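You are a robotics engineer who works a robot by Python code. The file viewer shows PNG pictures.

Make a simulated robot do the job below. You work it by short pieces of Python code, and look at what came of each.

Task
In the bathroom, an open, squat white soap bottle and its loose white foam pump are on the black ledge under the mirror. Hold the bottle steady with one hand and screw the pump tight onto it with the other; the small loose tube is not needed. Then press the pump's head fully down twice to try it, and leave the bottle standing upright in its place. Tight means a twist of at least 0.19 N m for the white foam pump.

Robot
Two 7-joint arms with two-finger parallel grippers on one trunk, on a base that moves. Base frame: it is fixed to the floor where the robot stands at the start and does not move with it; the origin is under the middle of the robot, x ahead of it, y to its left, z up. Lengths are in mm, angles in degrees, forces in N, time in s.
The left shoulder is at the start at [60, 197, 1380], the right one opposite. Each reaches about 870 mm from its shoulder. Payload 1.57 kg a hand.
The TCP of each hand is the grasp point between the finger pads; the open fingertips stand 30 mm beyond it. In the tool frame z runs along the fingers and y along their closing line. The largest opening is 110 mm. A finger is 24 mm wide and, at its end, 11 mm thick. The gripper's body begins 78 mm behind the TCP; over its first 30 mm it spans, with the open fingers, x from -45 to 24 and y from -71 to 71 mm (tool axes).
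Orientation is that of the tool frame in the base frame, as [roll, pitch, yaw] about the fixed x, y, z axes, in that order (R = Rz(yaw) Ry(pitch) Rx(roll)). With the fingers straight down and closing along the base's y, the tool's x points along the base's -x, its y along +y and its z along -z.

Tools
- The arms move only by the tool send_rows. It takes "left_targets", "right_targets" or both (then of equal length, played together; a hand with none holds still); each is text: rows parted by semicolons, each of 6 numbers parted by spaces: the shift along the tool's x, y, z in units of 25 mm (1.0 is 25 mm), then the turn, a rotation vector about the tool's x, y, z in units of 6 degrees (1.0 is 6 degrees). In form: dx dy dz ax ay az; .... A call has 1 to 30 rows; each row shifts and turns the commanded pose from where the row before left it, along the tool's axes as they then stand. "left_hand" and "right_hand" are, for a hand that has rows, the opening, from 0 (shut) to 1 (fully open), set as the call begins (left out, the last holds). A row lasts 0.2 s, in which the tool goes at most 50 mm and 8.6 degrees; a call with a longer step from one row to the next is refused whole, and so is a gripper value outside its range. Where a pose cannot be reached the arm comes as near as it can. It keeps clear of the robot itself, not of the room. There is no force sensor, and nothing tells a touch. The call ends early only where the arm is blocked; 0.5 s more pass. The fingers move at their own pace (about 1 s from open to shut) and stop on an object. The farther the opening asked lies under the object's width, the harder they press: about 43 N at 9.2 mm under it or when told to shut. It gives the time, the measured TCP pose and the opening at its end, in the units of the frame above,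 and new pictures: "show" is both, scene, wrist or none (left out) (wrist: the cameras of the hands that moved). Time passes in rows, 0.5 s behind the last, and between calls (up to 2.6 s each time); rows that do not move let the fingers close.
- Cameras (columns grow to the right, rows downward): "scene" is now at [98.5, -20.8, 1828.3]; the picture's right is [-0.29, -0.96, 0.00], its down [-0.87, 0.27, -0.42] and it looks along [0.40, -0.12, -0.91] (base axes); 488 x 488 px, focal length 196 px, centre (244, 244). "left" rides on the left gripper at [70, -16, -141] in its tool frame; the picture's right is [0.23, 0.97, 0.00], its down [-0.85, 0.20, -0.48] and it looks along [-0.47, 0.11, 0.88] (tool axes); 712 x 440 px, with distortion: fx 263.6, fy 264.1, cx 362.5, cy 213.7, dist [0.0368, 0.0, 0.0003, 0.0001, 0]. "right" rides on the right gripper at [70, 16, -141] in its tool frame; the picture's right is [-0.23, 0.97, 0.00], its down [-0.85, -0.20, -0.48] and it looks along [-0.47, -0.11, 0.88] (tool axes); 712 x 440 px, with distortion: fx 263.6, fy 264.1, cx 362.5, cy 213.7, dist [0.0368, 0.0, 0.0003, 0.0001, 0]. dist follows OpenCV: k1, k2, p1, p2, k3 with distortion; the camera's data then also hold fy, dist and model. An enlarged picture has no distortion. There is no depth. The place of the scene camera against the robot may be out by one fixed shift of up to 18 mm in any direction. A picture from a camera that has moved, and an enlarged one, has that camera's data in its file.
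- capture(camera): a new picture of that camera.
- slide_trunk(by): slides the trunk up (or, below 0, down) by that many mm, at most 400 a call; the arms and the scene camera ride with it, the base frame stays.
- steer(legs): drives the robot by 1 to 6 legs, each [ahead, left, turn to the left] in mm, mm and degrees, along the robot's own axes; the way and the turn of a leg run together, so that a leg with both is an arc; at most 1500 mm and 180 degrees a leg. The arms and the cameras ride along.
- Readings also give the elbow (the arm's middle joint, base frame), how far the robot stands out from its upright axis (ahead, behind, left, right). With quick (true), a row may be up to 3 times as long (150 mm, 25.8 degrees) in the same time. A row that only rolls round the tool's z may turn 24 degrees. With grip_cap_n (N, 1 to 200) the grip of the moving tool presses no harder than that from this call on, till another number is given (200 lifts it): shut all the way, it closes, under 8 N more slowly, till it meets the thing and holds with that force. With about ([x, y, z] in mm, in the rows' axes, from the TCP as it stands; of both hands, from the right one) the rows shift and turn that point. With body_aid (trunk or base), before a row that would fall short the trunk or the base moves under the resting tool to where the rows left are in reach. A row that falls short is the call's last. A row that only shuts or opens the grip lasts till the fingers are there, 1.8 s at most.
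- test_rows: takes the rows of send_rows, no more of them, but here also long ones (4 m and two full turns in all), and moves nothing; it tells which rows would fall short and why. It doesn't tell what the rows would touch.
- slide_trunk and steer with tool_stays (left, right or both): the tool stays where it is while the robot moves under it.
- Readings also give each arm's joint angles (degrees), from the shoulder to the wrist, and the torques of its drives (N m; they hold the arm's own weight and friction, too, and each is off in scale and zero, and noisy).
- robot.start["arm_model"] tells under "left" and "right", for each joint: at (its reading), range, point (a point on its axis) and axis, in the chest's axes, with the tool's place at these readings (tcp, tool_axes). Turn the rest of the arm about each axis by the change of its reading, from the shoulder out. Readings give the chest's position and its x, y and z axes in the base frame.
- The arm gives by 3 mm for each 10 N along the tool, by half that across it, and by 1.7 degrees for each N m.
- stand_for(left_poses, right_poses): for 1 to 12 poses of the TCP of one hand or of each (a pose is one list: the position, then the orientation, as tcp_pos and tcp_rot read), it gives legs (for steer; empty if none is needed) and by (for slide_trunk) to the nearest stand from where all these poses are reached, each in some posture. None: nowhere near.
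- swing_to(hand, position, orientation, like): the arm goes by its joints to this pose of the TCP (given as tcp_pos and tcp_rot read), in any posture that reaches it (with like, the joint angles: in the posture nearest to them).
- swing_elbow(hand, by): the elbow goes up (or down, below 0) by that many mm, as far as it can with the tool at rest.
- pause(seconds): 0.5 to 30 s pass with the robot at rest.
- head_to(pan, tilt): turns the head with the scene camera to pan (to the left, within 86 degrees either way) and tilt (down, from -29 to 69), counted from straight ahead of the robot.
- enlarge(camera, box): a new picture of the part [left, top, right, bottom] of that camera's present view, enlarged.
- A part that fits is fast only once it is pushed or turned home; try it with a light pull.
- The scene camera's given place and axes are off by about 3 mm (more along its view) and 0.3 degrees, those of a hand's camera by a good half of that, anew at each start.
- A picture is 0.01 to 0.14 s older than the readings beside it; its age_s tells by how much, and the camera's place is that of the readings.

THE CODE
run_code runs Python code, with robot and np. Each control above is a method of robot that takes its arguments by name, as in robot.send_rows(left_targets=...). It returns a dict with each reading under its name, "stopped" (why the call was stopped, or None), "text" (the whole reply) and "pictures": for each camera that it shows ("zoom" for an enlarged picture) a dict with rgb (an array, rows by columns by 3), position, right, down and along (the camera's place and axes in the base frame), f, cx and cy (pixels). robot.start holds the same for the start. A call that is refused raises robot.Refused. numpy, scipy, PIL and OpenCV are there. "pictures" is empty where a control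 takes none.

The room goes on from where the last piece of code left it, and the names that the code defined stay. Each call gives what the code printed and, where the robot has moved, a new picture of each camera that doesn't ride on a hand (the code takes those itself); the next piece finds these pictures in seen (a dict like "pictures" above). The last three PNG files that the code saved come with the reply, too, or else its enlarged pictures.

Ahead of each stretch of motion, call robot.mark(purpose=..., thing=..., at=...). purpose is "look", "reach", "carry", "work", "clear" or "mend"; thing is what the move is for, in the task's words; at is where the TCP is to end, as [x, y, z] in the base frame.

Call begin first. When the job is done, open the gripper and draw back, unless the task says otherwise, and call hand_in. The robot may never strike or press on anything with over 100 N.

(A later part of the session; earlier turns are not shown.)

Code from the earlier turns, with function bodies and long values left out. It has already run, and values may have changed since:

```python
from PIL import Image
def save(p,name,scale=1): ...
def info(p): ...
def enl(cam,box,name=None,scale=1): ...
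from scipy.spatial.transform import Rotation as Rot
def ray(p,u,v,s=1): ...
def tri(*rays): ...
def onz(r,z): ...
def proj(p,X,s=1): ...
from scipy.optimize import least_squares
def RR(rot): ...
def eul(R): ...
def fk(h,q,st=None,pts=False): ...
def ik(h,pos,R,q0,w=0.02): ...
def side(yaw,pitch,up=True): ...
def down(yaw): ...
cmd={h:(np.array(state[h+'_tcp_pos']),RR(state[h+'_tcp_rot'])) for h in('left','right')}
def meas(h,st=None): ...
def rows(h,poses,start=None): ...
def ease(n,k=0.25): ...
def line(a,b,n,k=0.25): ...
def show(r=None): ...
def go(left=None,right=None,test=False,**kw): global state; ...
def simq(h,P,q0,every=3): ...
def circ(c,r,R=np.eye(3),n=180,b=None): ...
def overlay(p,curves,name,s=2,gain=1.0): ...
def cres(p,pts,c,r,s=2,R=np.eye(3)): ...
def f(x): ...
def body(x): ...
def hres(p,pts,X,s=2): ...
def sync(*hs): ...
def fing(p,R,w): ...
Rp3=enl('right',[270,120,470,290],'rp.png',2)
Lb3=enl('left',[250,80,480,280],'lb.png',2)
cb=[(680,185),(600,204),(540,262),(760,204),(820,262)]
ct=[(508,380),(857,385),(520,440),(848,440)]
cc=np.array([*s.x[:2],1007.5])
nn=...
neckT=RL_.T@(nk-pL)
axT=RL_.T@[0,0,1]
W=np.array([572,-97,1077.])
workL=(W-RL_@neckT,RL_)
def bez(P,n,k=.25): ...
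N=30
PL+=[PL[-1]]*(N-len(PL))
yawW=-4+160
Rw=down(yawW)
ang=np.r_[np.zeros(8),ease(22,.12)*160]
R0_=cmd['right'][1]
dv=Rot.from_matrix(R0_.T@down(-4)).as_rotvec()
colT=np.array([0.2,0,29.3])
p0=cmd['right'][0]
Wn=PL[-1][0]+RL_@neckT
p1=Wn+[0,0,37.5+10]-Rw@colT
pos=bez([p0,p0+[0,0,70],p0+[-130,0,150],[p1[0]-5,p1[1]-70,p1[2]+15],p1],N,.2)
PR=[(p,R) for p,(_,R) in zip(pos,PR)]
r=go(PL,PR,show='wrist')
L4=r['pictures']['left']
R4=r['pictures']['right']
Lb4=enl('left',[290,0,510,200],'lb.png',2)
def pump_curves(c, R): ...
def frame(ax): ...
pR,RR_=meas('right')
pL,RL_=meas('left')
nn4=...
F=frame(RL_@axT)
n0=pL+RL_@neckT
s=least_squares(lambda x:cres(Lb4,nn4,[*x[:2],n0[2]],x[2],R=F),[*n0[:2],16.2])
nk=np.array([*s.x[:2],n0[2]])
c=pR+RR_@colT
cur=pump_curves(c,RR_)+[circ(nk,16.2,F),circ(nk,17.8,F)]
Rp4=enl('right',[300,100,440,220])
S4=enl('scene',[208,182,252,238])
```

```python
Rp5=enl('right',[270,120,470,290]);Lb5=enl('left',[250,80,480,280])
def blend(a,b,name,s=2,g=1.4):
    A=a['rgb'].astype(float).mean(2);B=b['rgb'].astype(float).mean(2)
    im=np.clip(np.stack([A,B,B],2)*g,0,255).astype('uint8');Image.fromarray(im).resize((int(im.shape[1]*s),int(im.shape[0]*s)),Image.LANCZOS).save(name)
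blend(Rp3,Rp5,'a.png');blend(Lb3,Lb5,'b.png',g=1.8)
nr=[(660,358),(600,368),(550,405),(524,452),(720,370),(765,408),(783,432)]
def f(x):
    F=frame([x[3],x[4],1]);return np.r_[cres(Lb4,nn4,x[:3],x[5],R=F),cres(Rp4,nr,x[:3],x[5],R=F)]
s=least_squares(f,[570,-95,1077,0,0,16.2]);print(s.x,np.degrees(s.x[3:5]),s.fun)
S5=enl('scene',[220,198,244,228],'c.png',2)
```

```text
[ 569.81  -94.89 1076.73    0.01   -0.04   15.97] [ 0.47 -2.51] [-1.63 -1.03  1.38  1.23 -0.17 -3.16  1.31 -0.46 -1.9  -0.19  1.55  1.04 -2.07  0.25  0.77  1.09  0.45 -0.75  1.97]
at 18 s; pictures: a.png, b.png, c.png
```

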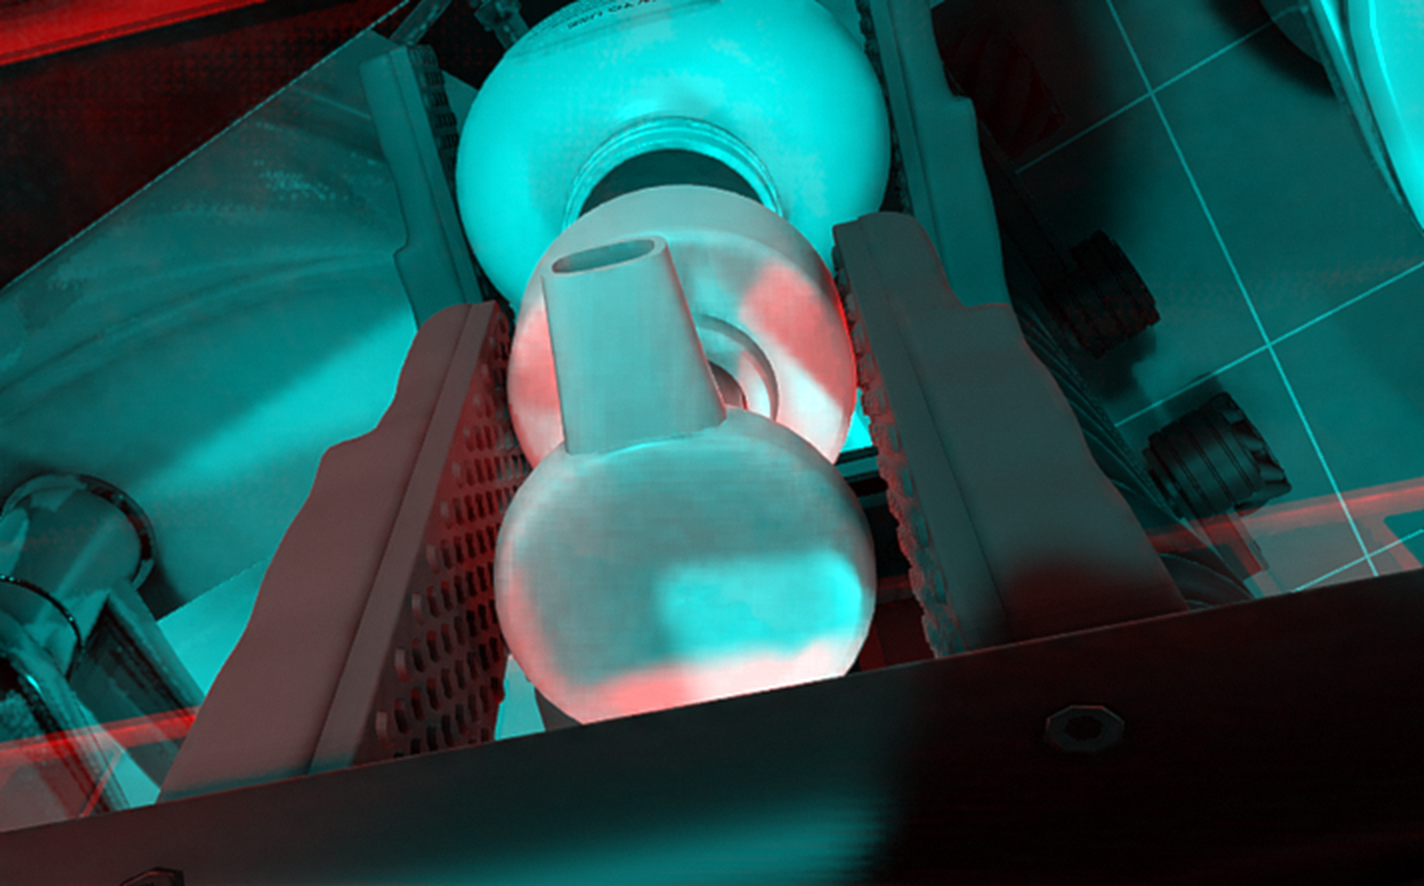

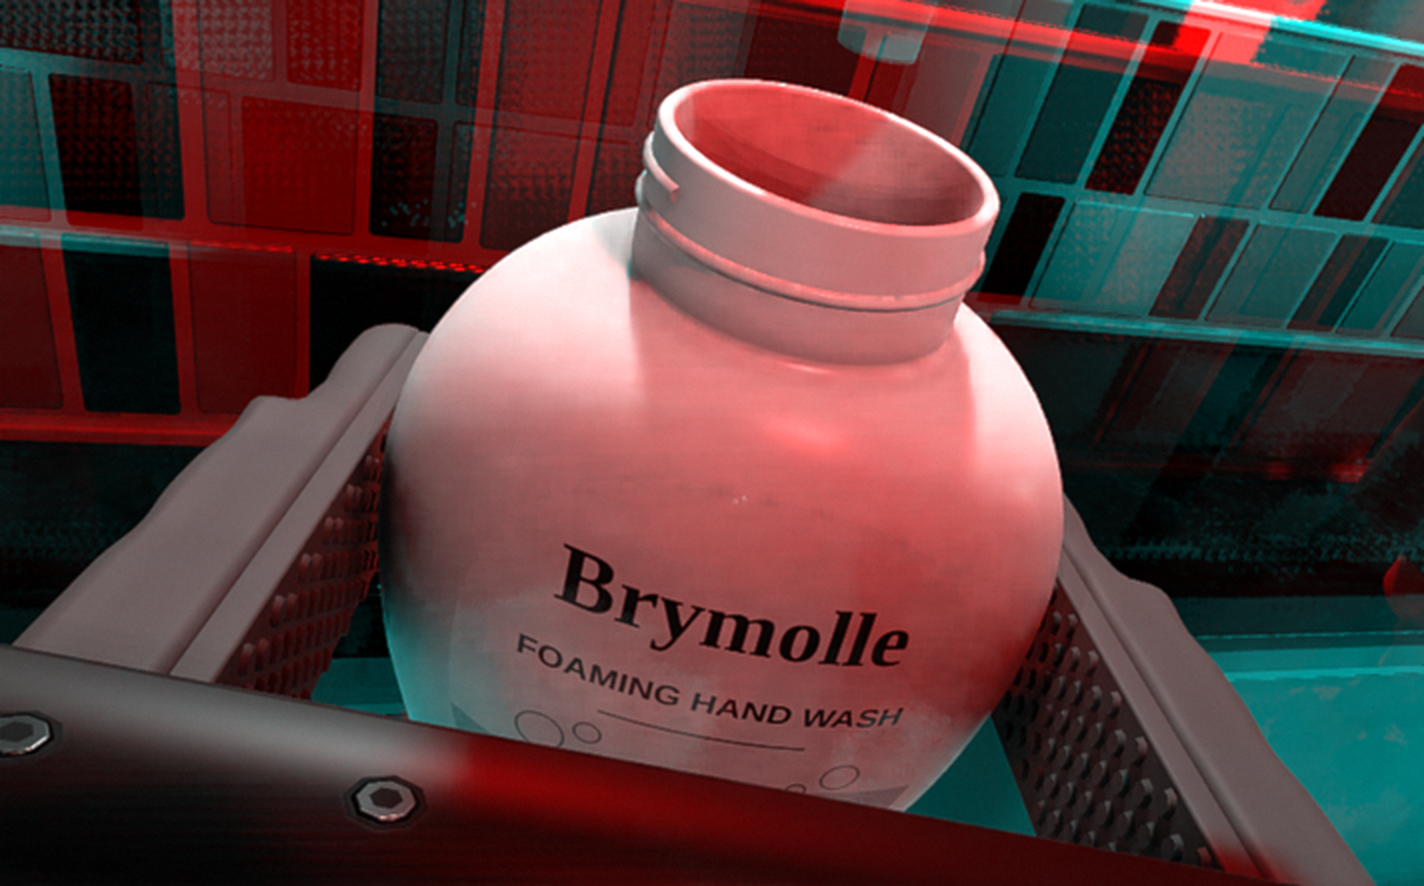

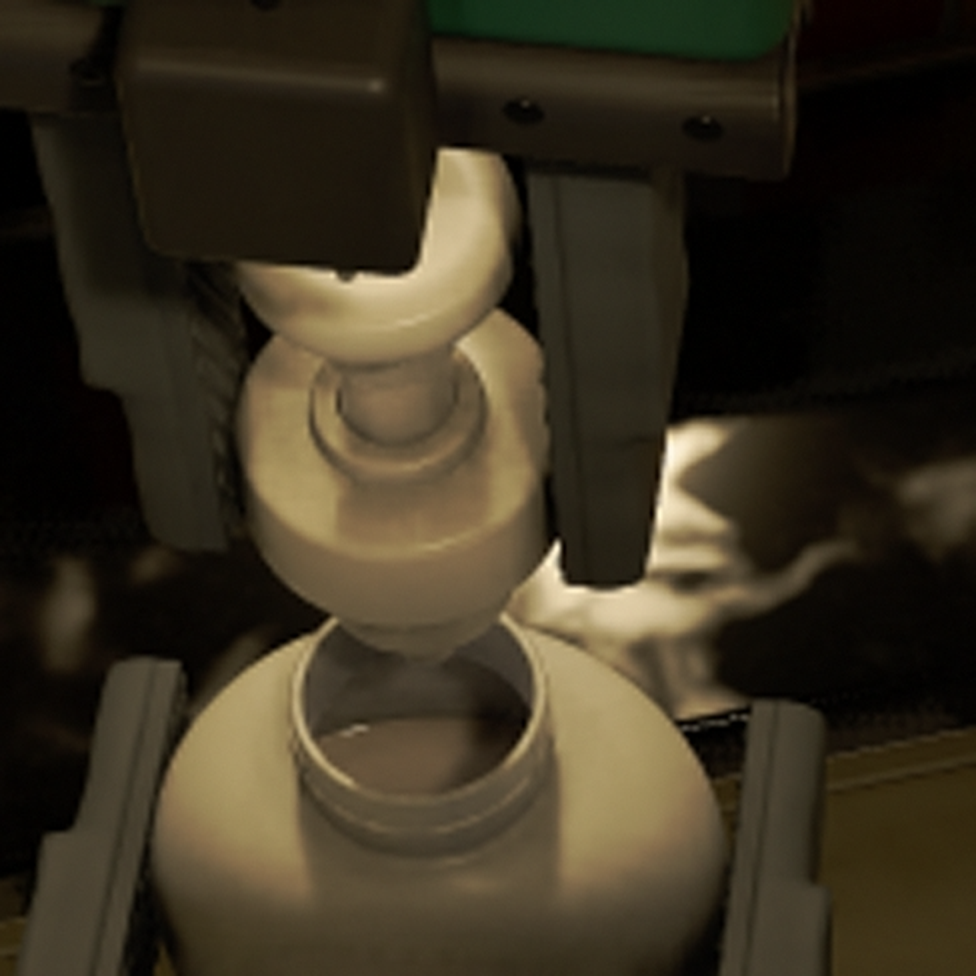

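```python
nk=s.x[:3].copy()
cbr=[(660,408),(600,416),(540,442),(480,497),(730,415),(790,438),(850,497)]
nub=[(684,388),(700,400),(725,408),(750,412),(763,409)]
chs=[(642,135),(667,5),(1023,5),(948,212)]
def f(x):
    c=x[:3];X=np.concatenate([circ(c+RR_@[0,0,d],x[4],RR_) for d in(-5,21)])
    return np.r_[cres(Rp4,cbr,c,21.5,R=RR_),cres(Lb4,nub,c+RR_@[0,0,37.5],x[3],R=RR_),hres(Lb4,chs,X)]
s2=least_squares(f,[571,-96,1124,3.6,13.8]);print(s2.x,s2.fun)
print('neck',nk,'offset neck-pump',nk-s2.x[:3])
s3=least_squares(lambda x:np.r_[cres(Lb4,nn4,x[:3],x[3]),cres(Rp4,nr,x[:3],x[3])],[570,-95,1077,16.2]);print(s3.x)
# scene camera cross-check: rim and collar bottom at known heights
a=least_squares(lambda x:cres(S5,[(301,700),(320,755),(420,797),(510,760),(538,690),(335,635)],[*x[:2],nk[2]],x[2]),[565,-97,16]).x
b=least_squares(lambda x:cres(S5,[(250,530),(290,592),(395,625),(490,597),(540,540)],[*x[:2],s2.x[2]],x[2]),[565,-97,21]).x
print('scene',a,b,a-b)
```

```text
[ 571.32  -97.4  1124.09    4.01   13.32] [ 1.22 -0.93 -2.32 -2.97  1.07 -0.07  5.46  0.36 -0.64  0.18  0.07 -0.11 -4.18  0.32  0.08  3.71]
neck [ 569.81  -94.89 1076.73] offset neck-pump [ -1.51   2.51 -47.36]
[ 570.15  -95.12 1076.64   15.71]
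scene [564.93 -96.88  16.37] [566.83 -97.53  20.25] [-1.9   0.66 -3.89]
at 18 s; pictures: none, as the robot has not moved
```

```python
sync('right')
p,R=cmd['right'];t=p+[-1.5,2.1,-45]
Rw=down(156)
P=[(q,Rw) for q in bez([p,p+[-1.5,2.1,-6],p+[-1.5,2.1,-15],t],9,.35)]
robot.mark(purpose='carry',thing='foam pump into the neck of the soap bottle',at=t.round(1).tolist())
r=go(None,P);show()
Lb6=enl('left',[290,0,510,200]);S6=enl('scene',[220,198,244,228],'c.png',2)
pR,RR_=meas('right');c=pR+RR_@colT+[-1.07,-.15,-.5];print(c)
overlay(Lb6,[circ(c,21.5,RR_),circ(nk,17.6)],'a.png',gain=2.5)
```

```text
t 20.5 stopped None
left [574.1, -95.6, 1020.9] [-179.6, -77.8, -22.2] open 84.6 
   q [18.7, 113.7, 55.6, 95.6, -29.1, -67.3, 115.8] tau [-0.06, -12.94, 8.88, 3.4, -1.17, -0.62, 0.0] 
   cmd [ 573.44  -96.31 1020.1 ] [-179.6  -77.7  -22.4]
right [572.5, -93.3, 1108.4] [-179.6, -0.1, -24.1] open 43.0 
   q [3.0, 54.6, 22.6, 81.3, -24.5, 48.5, -128.7] tau [0.44, -18.16, 2.6, -4.2, -0.03, -0.09, 0.02] 
   cmd [ 570.8  -95.  1108.9] [180.   0. -24.]
[ 571.74  -93.37 1078.6 ]
at 21 s; pictures: scene, c.png, a.png
```

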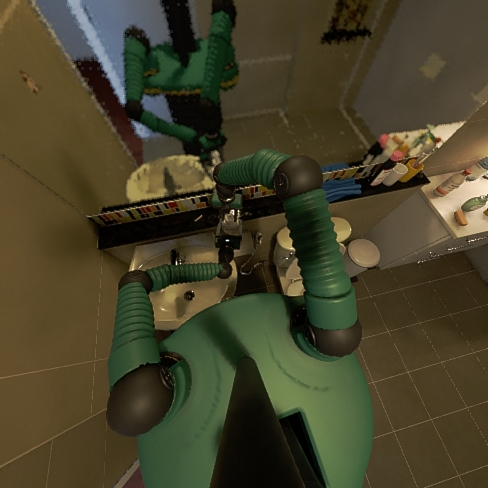

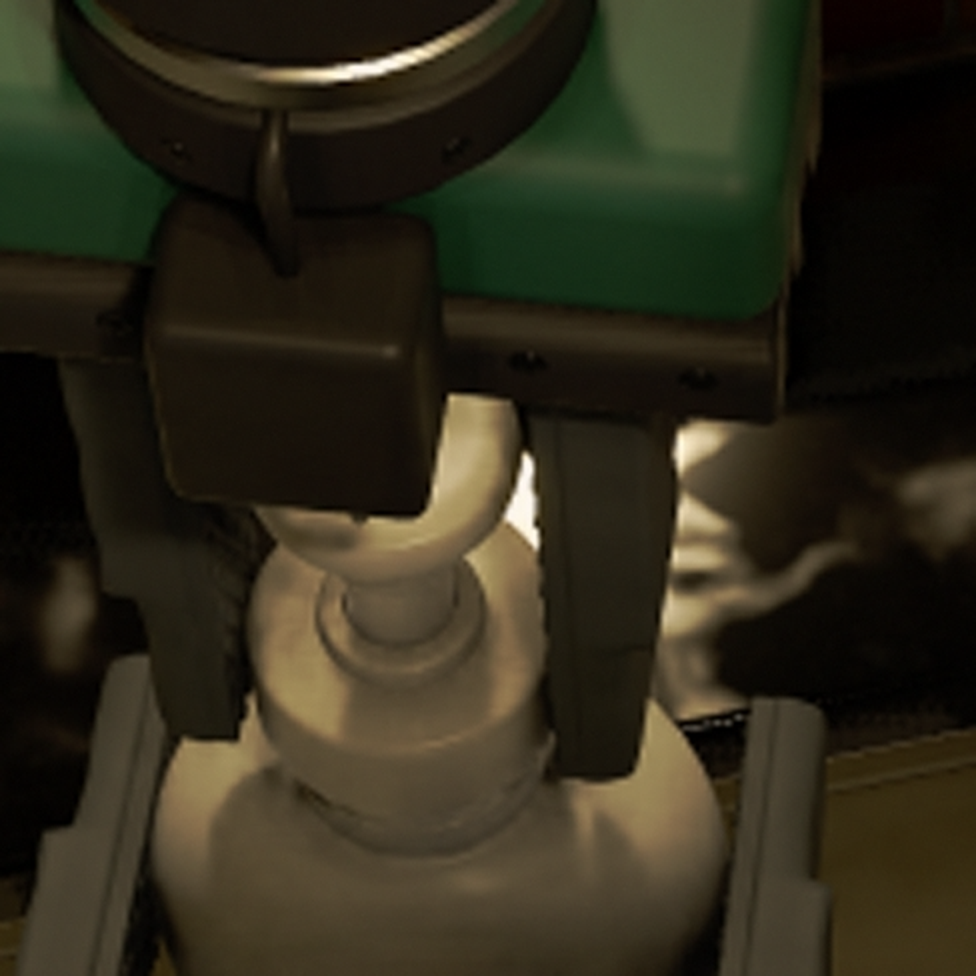

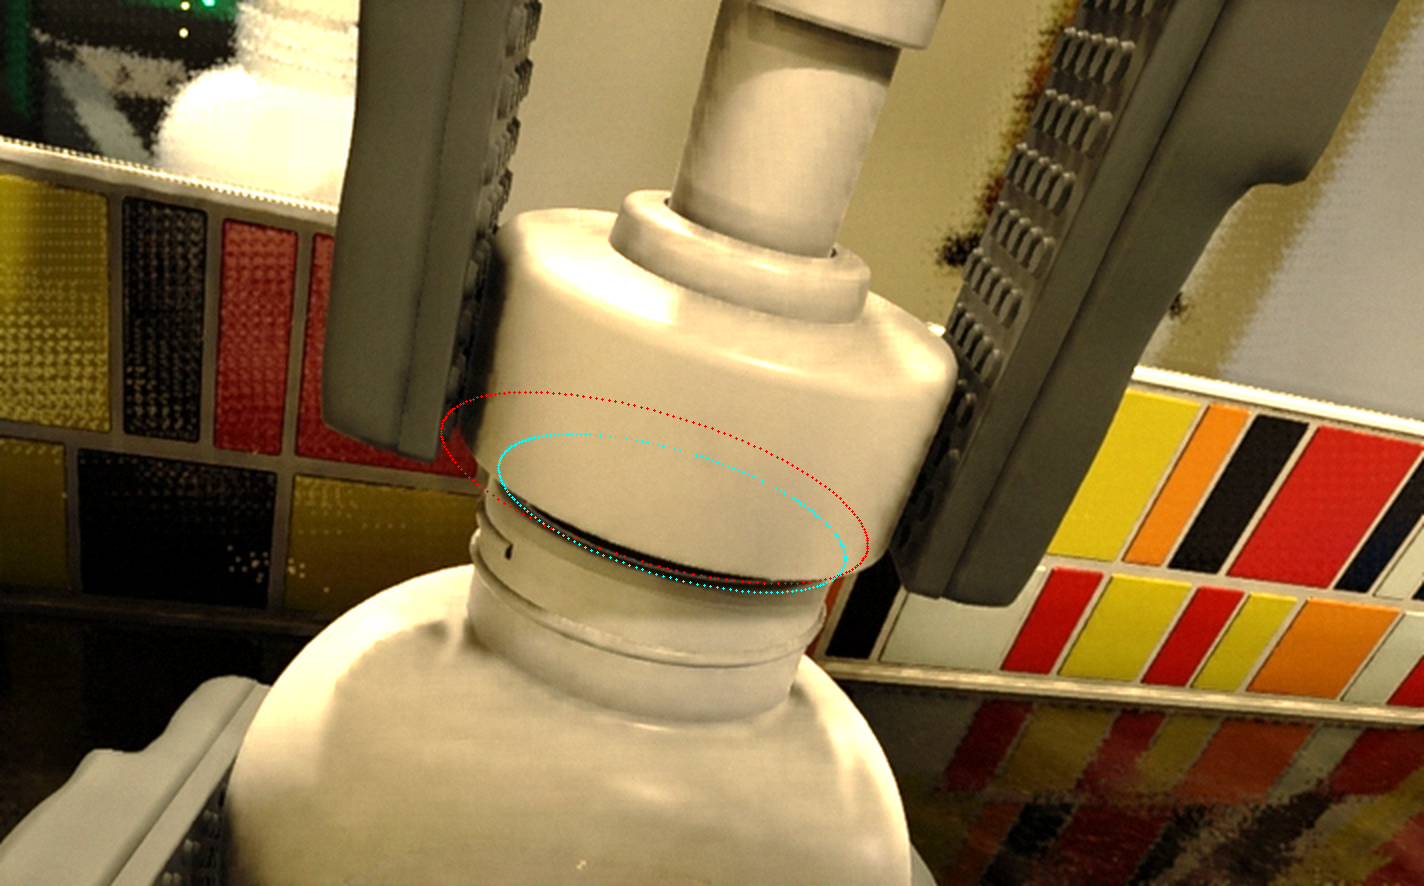

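```python
blend(Lb4,Lb6,'a.png',g=2.5)
Rp6=enl('right',[270,120,470,290]);blend(Rp5,Rp6,'b.png')
Lz=enl('left',[340,70,450,180]);overlay(Lz,[],'c.png',gain=2.8)
print(info(Lb4),info(Lb6))
```

```text
{'position': [465.9, -35.5, 1117.2], 'right': [-0.3187, -0.9218, 0.2206], 'down': [-0.6757, 0.0578, -0.7349], 'along': [0.6647, -0.3832, -0.6413], 'f': 598.5, 'cx': 272.4, 'cy': 473.3, 'age_s': 0.028} {'position': [466.2, -35.5, 1117.5], 'right': [-0.319, -0.9217, 0.2206], 'down': [-0.675, 0.0576, -0.7355], 'along': [0.6653, -0.3835, -0.6406], 'f': 598.5, 'cx': 272.4, 'cy': 473.3, 'age_s': 0.041}
at 21 s; pictures: a.png, b.png, c.png
```

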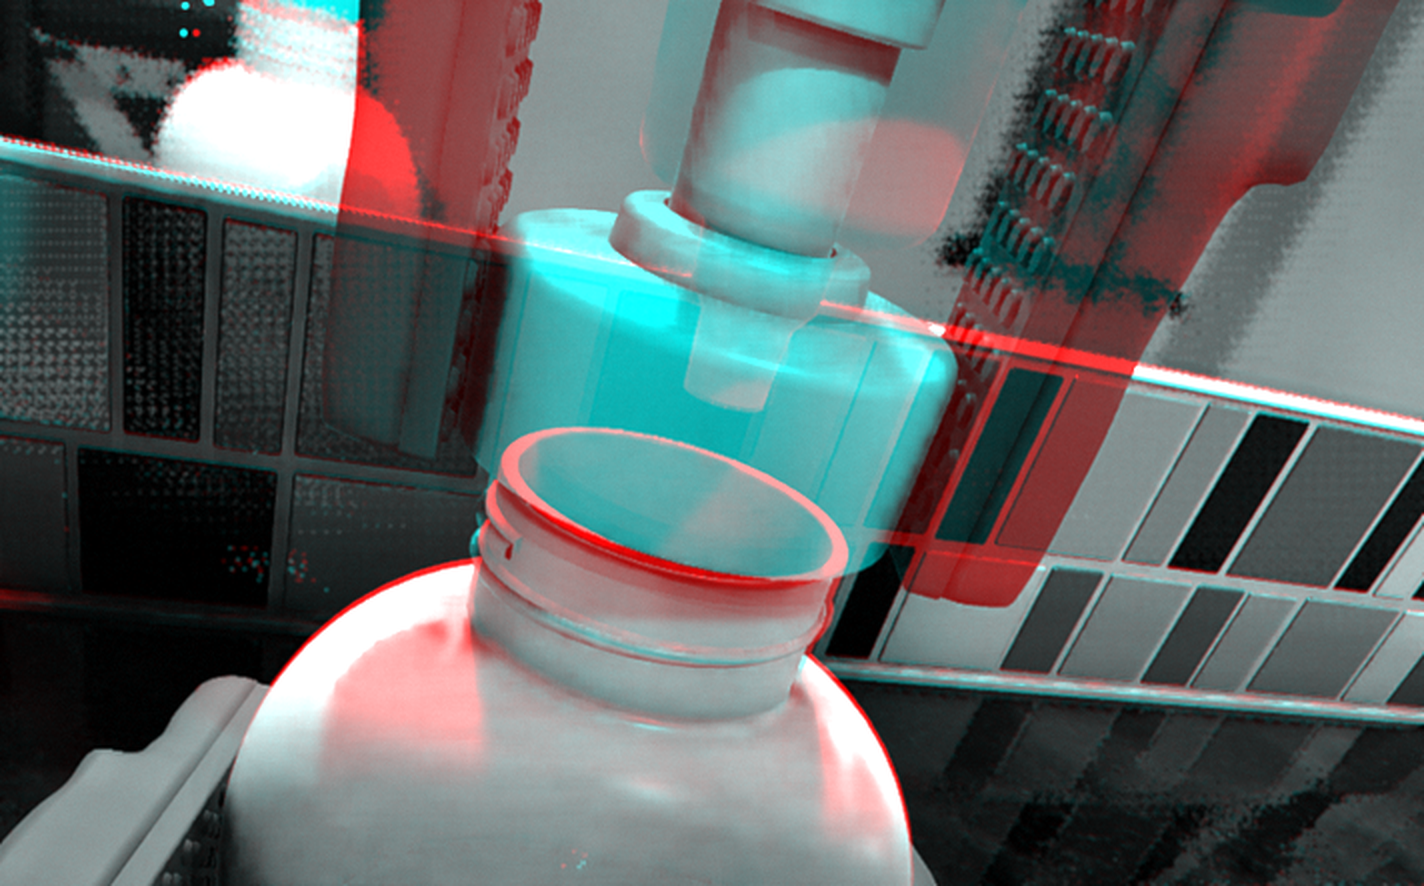

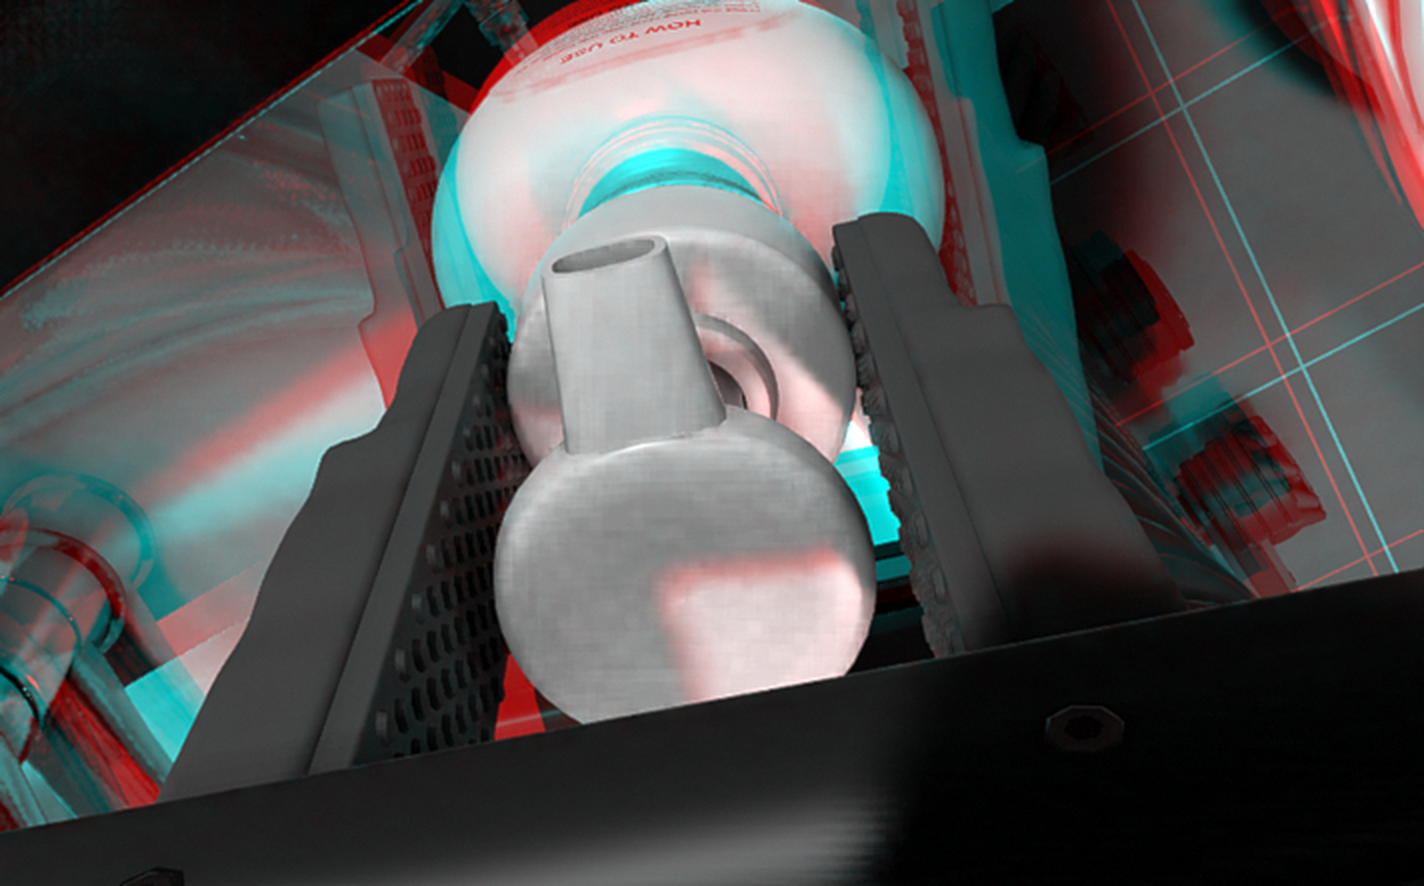

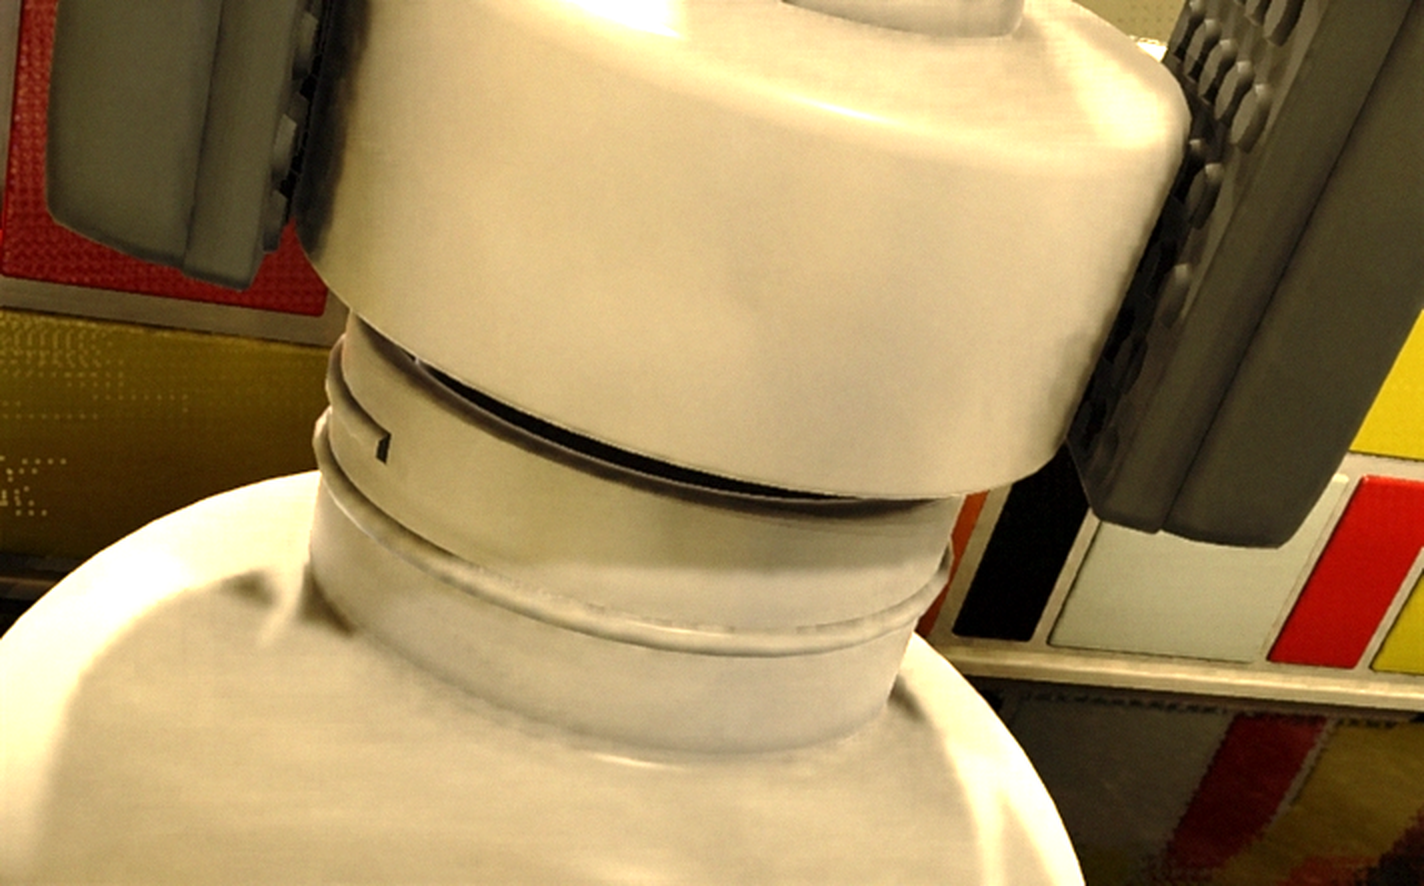

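```python
cbz=[(298,222),(312,268),(380,333),(500,400),(650,458),(800,491),(900,497),(1000,486),(1060,448)]
nz=[(420,378),(520,432),(650,480),(780,510),(870,515),(935,500)]
ns=[(349,317),(313,545),(958,505),(897,680)]
a=least_squares(lambda x:cres(Lz,cbz,x,21.4),[571,-96,1079]);print('collar',a.x,a.fun)
b=least_squares(lambda x:np.r_[cres(Lz,nz,x,17.5),hres(Lz,ns,np.concatenate([circ(x+[0,0,2],17.5),circ(x-[0,0,16],17.5)]))],[570,-95,1077]);print('neck',b.x,b.fun)
d=b.x-a.x;print(d,'along/left',d@RL_[:,2],-d@RL_[:,1])
overlay(Rp6,[circ(b.x-[0,0,14.5],17.5),circ(a.x,21.4)],'b.png',gain=1.3)
```

```text
collar [ 571.05  -94.95 1079.3 ] [ 0.27 -0.19 -0.66 -0.99  1.76  1.75 -0.74 -1.49  0.52]
neck [ 569.89  -94.39 1077.06] [ 1.62 -2.25 -2.22  1.28  2.68 -0.92  4.   -4.27 -4.37  4.25]
[-1.15  0.55 -2.24] along/left -0.7743091482791702 0.08301067749214544
at 21 s; pictures: b.png
```

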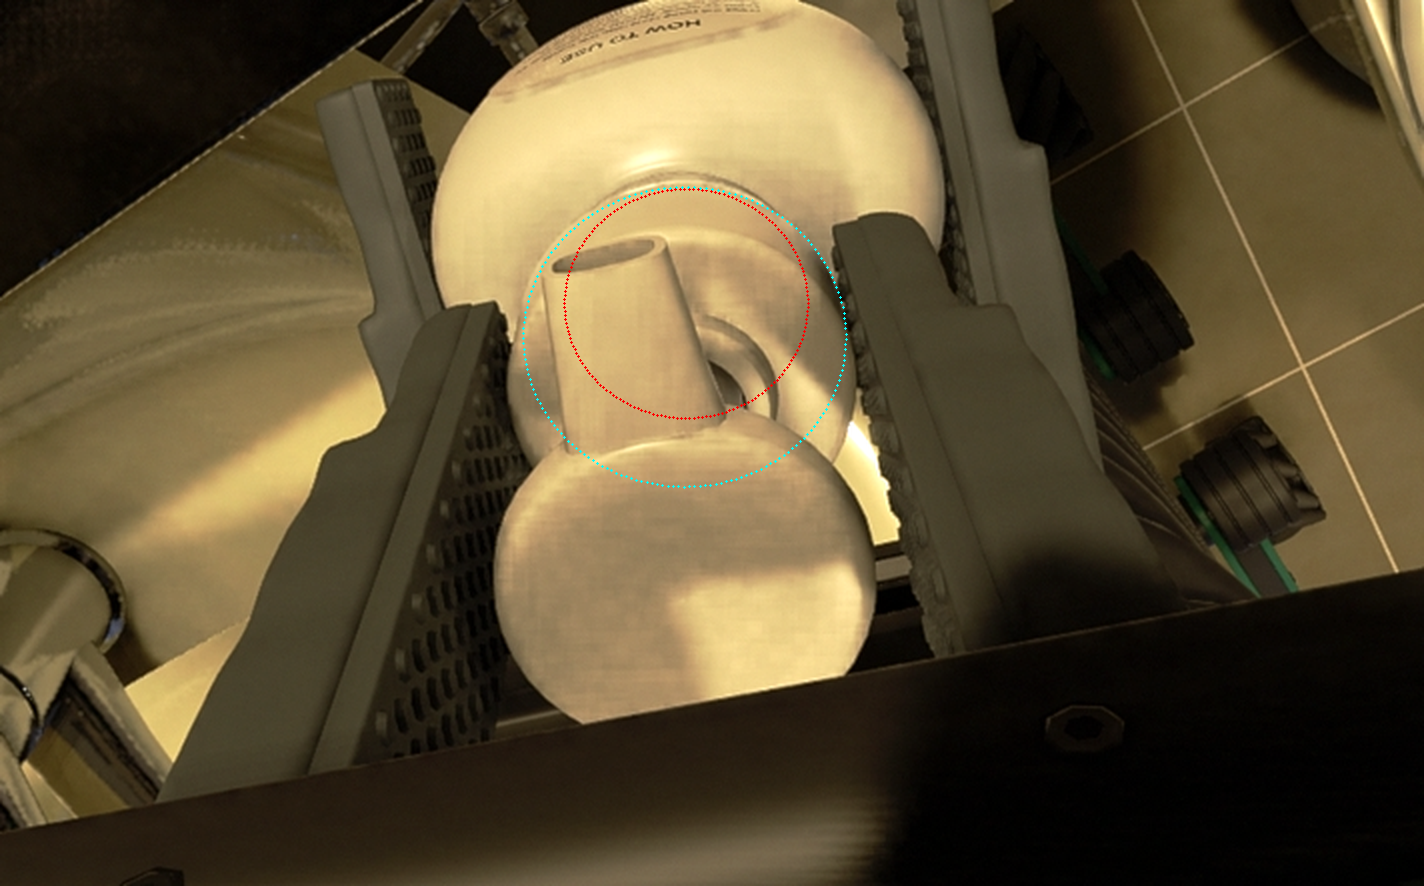

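```python
p,R=cmd['right'];t=(p+[-0.3,0,-10],R)
robot.mark(purpose='carry',thing='foam pump onto the thread of the soap bottle',at=t[0].round(1).tolist())
r=go(None,line(cmd['right'],t,5,.3));show()
Lz1=enl('left',[340,70,450,180]);overlay(Lz1,[circ(a.x-[0,0,10],21.4)],'c.png',gain=2.8)
```

```text
t 21.8 stopped None
left [573.9, -95.5, 1020.4] [-179.6, -77.8, -22.2] open 84.6 
   q [18.7, 113.8, 55.6, 95.6, -29.1, -67.3, 115.8] tau [0.21, -13.52, 9.15, 3.28, -1.16, -0.61, -0.02] 
   cmd [ 573.44  -96.31 1020.1 ] [-179.6  -77.7  -22.4]
right [570.5, -93.9, 1100.1] [-179.6, -0.1, -24.1] open 43.0 
   q [2.8, 55.7, 22.3, 81.3, -24.9, 47.4, -128.5] tau [0.37, -18.32, 2.56, -4.25, -0.02, -0.1, -0.02] 
   cmd [ 570.5  -95.  1098.9] [180.   0. -24.]
at 22 s; pictures: scene, c.png
```

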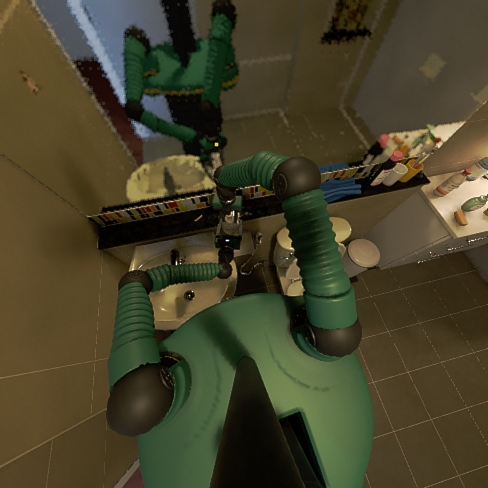

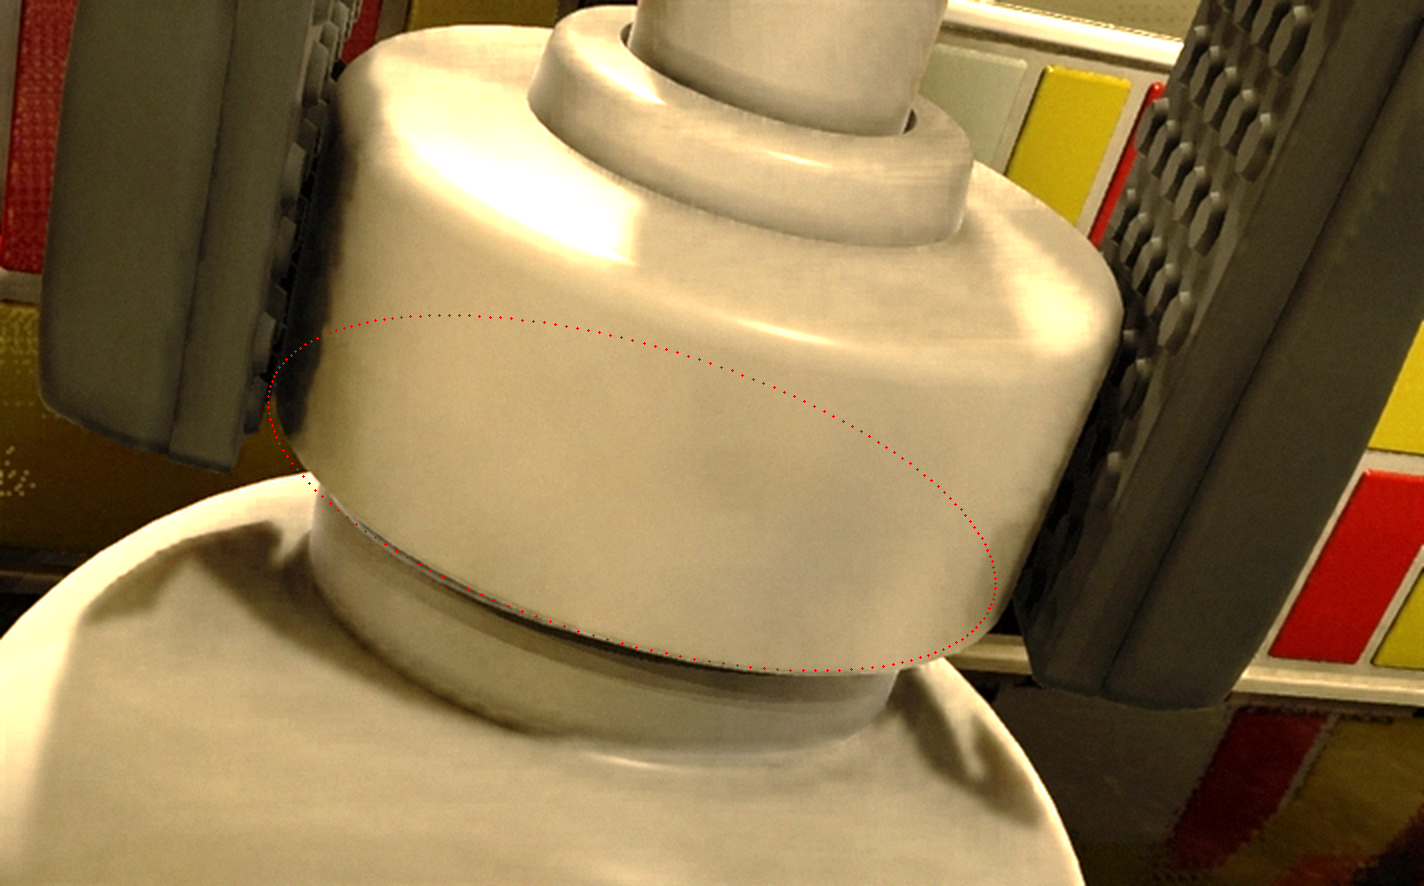

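```python
p,R=cmd['right'];t=(p+[0,0,-3.5],R)
r=go(None,line(cmd['right'],t,3,.3));show()
Lz2=enl('left',[340,70,450,180]);overlay(Lz2,[circ(a.x-[0,0,10],21.4),circ(a.x-[0,0,13.5],21.4)],'c.png',gain=2.8)
blend(Lz1,Lz2,'a.png',g=2.8)
```

```text
t 22.6 stopped None
left [574.1, -94.5, 1019.8] [-178.8, -77.8, -23.0] open 84.6 
   q [18.6, 113.8, 55.5, 95.5, -29.2, -67.4, 115.8] tau [0.1, -13.75, 10.02, 3.46, -1.33, -0.78, 0.02] 
   cmd [ 573.44  -96.31 1020.1 ] [-179.6  -77.7  -22.4]
right [570.3, -93.1, 1096.8] [-179.9, 0.0, -24.0] open 43.1 
   q [2.6, 56.2, 22.1, 81.0, -25.1, 47.3, -128.2] tau [-0.82, -17.79, 2.28, -3.8, 0.06, -0.21, 0.06] 
   cmd [ 570.5  -95.  1095.4] [180.   0. -24.]
at 23 s; pictures: scene, c.png, a.png
```

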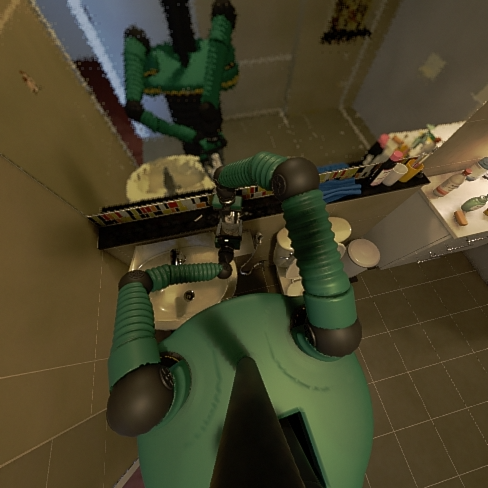

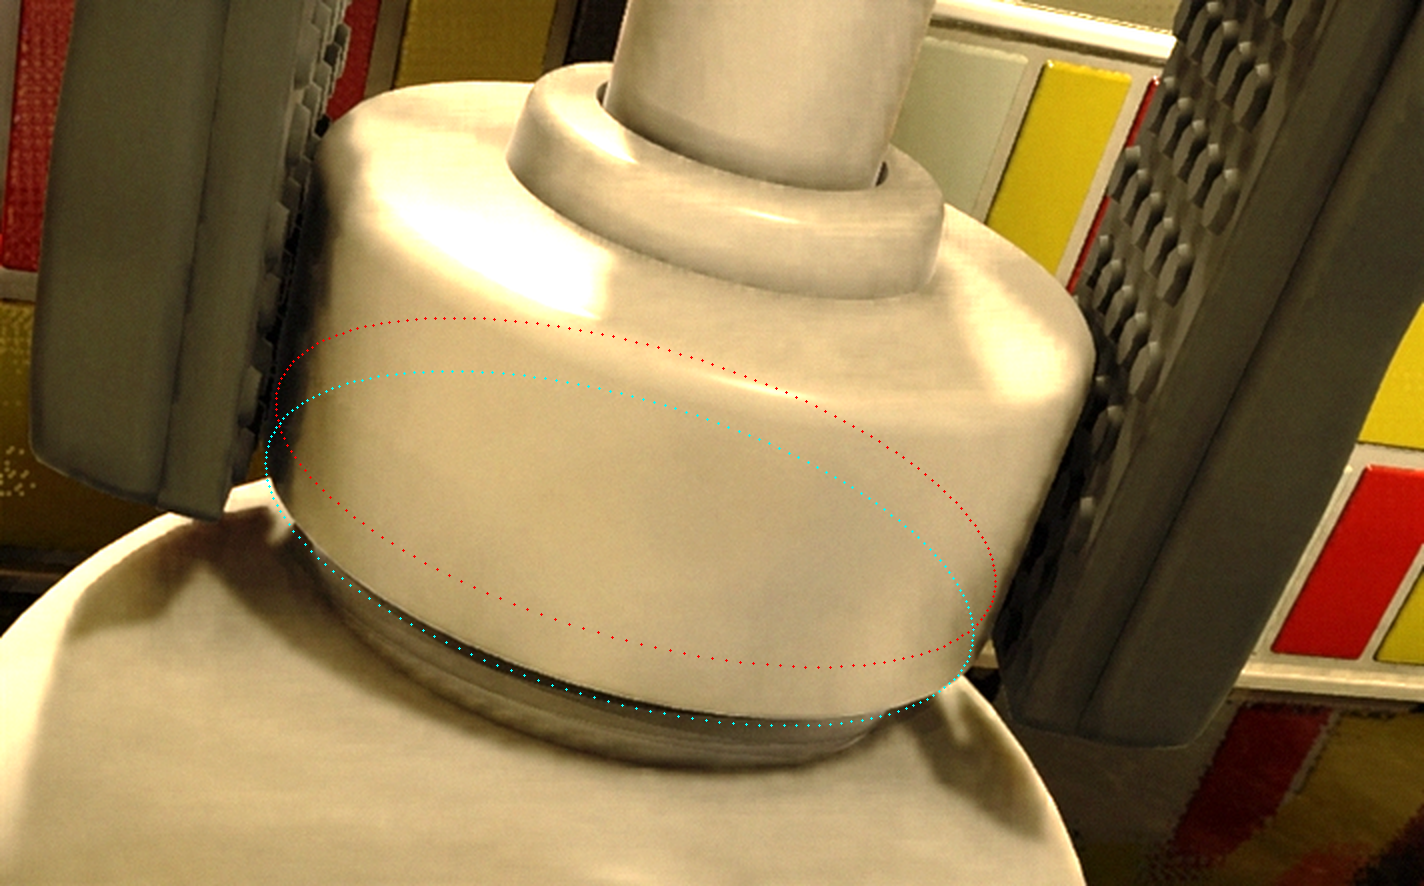

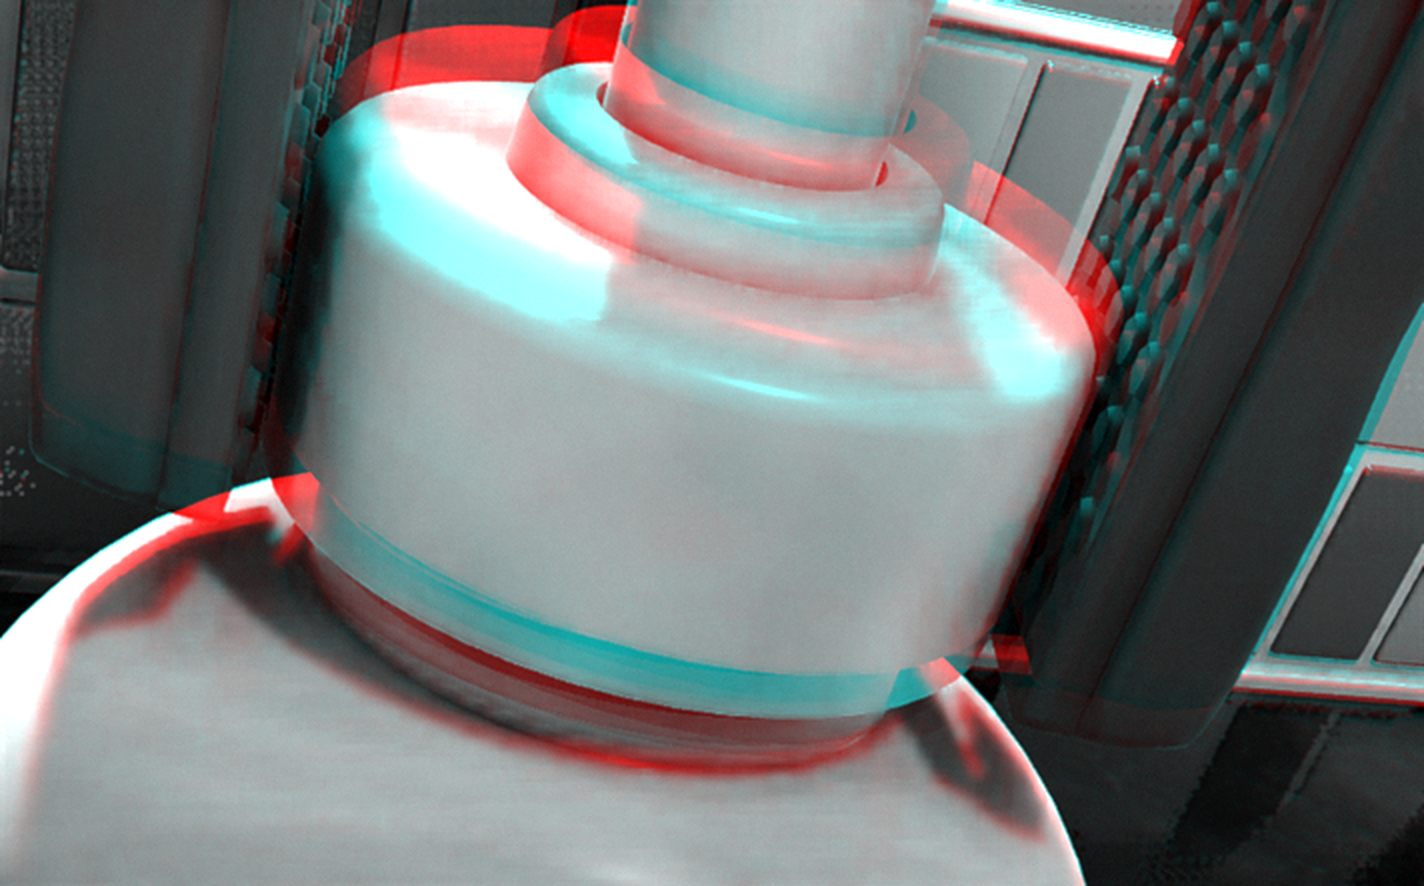

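```python
turned=0
def screw(deg,dz,n,k=.15,**kw):
    global turned
    p,R=cmd['right'];P=[(p+np.array([0,0,-dz*s]),R@Rot.from_euler('z',deg*s,degrees=True).as_matrix()) for s in (ease(n,k) if k else (np.arange(n)+1)/n)]
    robot.mark(purpose='work',thing='foam pump, screwed onto the soap bottle',at=P[-1][0].round(1).tolist())
    r=go(None,P,**kw);turned+=deg;print('turned',turned);show();return r
def looks():
    global Lz_,Rp_
    Lz_=enl('left',[340,70,450,180]);overlay(Lz_,[],'a.png',gain=2.8,s=1.5)
    Rp_=enl('right',[270,120,470,290]);blend(Rp6,Rp_,'b.png',s=1.5)
    return Lz_,Rp_
screw(100,2.6,14,grip_cap_n=14)
V1=looks()
```

```text
turned 100
t 25.8 stopped None
left [573.8, -94.9, 1019.9] [-178.9, -77.7, -23.0] open 84.6 
   q [18.7, 113.7, 55.5, 95.9, -29.0, -67.4, 115.6] tau [1.04, -15.88, 12.31, 3.01, -1.75, -0.99, 0.06] 
   cmd [ 573.44  -96.31 1020.1 ] [-179.6  -77.7  -22.4]
right [570.2, -93.6, 1095.3] [-179.7, 0.2, -124.1] open 43.2 
   q [-12.0, 53.8, -0.5, 81.4, 0.3, 44.3, -44.5] tau [-1.02, -14.95, 0.71, -2.68, 0.3, 0.76, 0.11] 
   cmd [ 570.5  -95.  1092.8] [-180.    0. -124.]
at 26 s; pictures: scene, a.png, b.png
```

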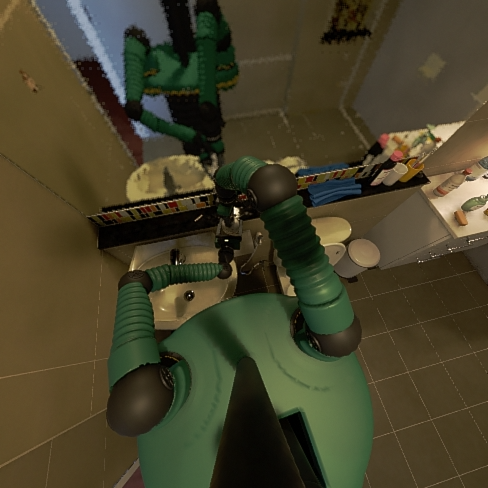

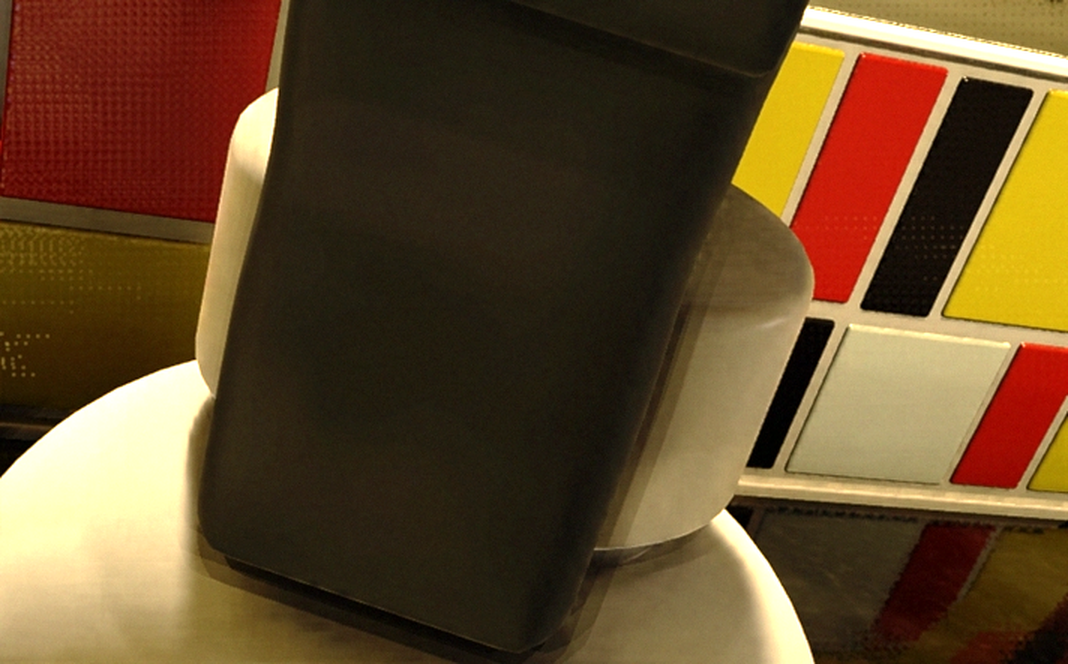

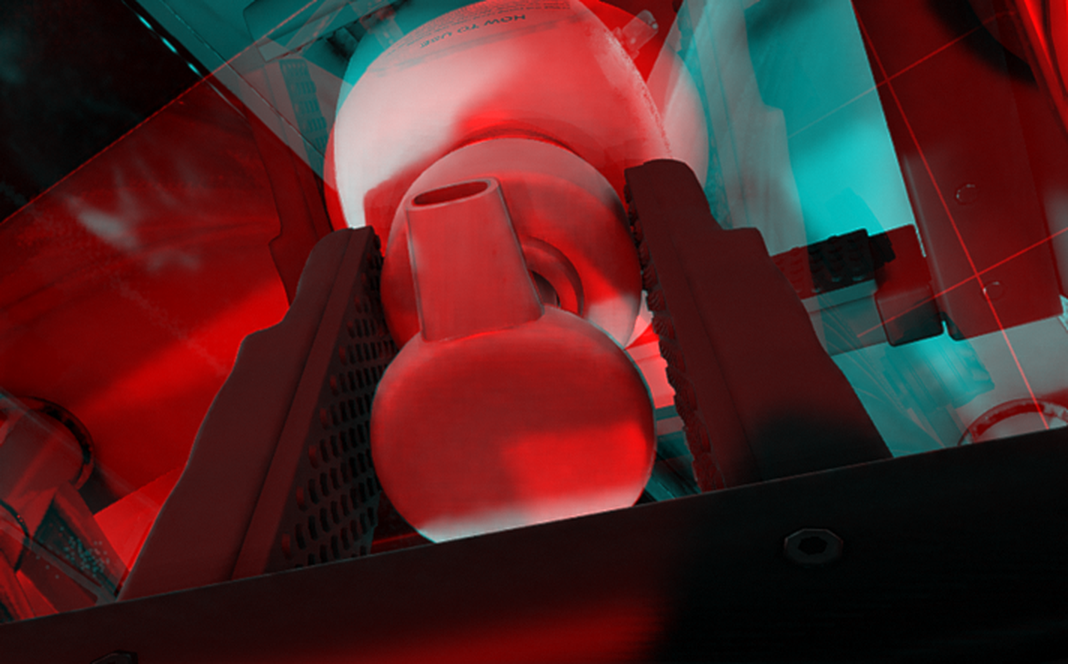

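```python
screw(80,0.8,11)
V2=looks();blend(Lz2,V2[0],'c.png',g=2.8)
```

```text
turned 180
t 28.3 stopped None
left [572.4, -94.4, 1019.1] [-177.9, -77.7, -24.3] open 84.6 
   q [18.7, 113.6, 55.4, 95.9, -29.0, -67.5, 115.4] tau [0.37, -15.73, 12.57, 3.7, -1.82, -0.8, 0.16] 
   cmd [ 573.44  -96.31 1020.1 ] [-179.6  -77.7  -22.4]
right [569.7, -94.0, 1093.1] [-179.6, 0.3, 155.9] open 43.2 
   q [-24.3, 55.9, -19.6, 80.7, 21.5, 46.8, 22.0] tau [-0.65, -15.19, -0.21, -2.93, 0.62, 0.76, 0.08] 
   cmd [ 570.5  -95.  1092. ] [180.   0. 156.]
at 28 s; pictures: scene, a.png, b.png, c.png
```

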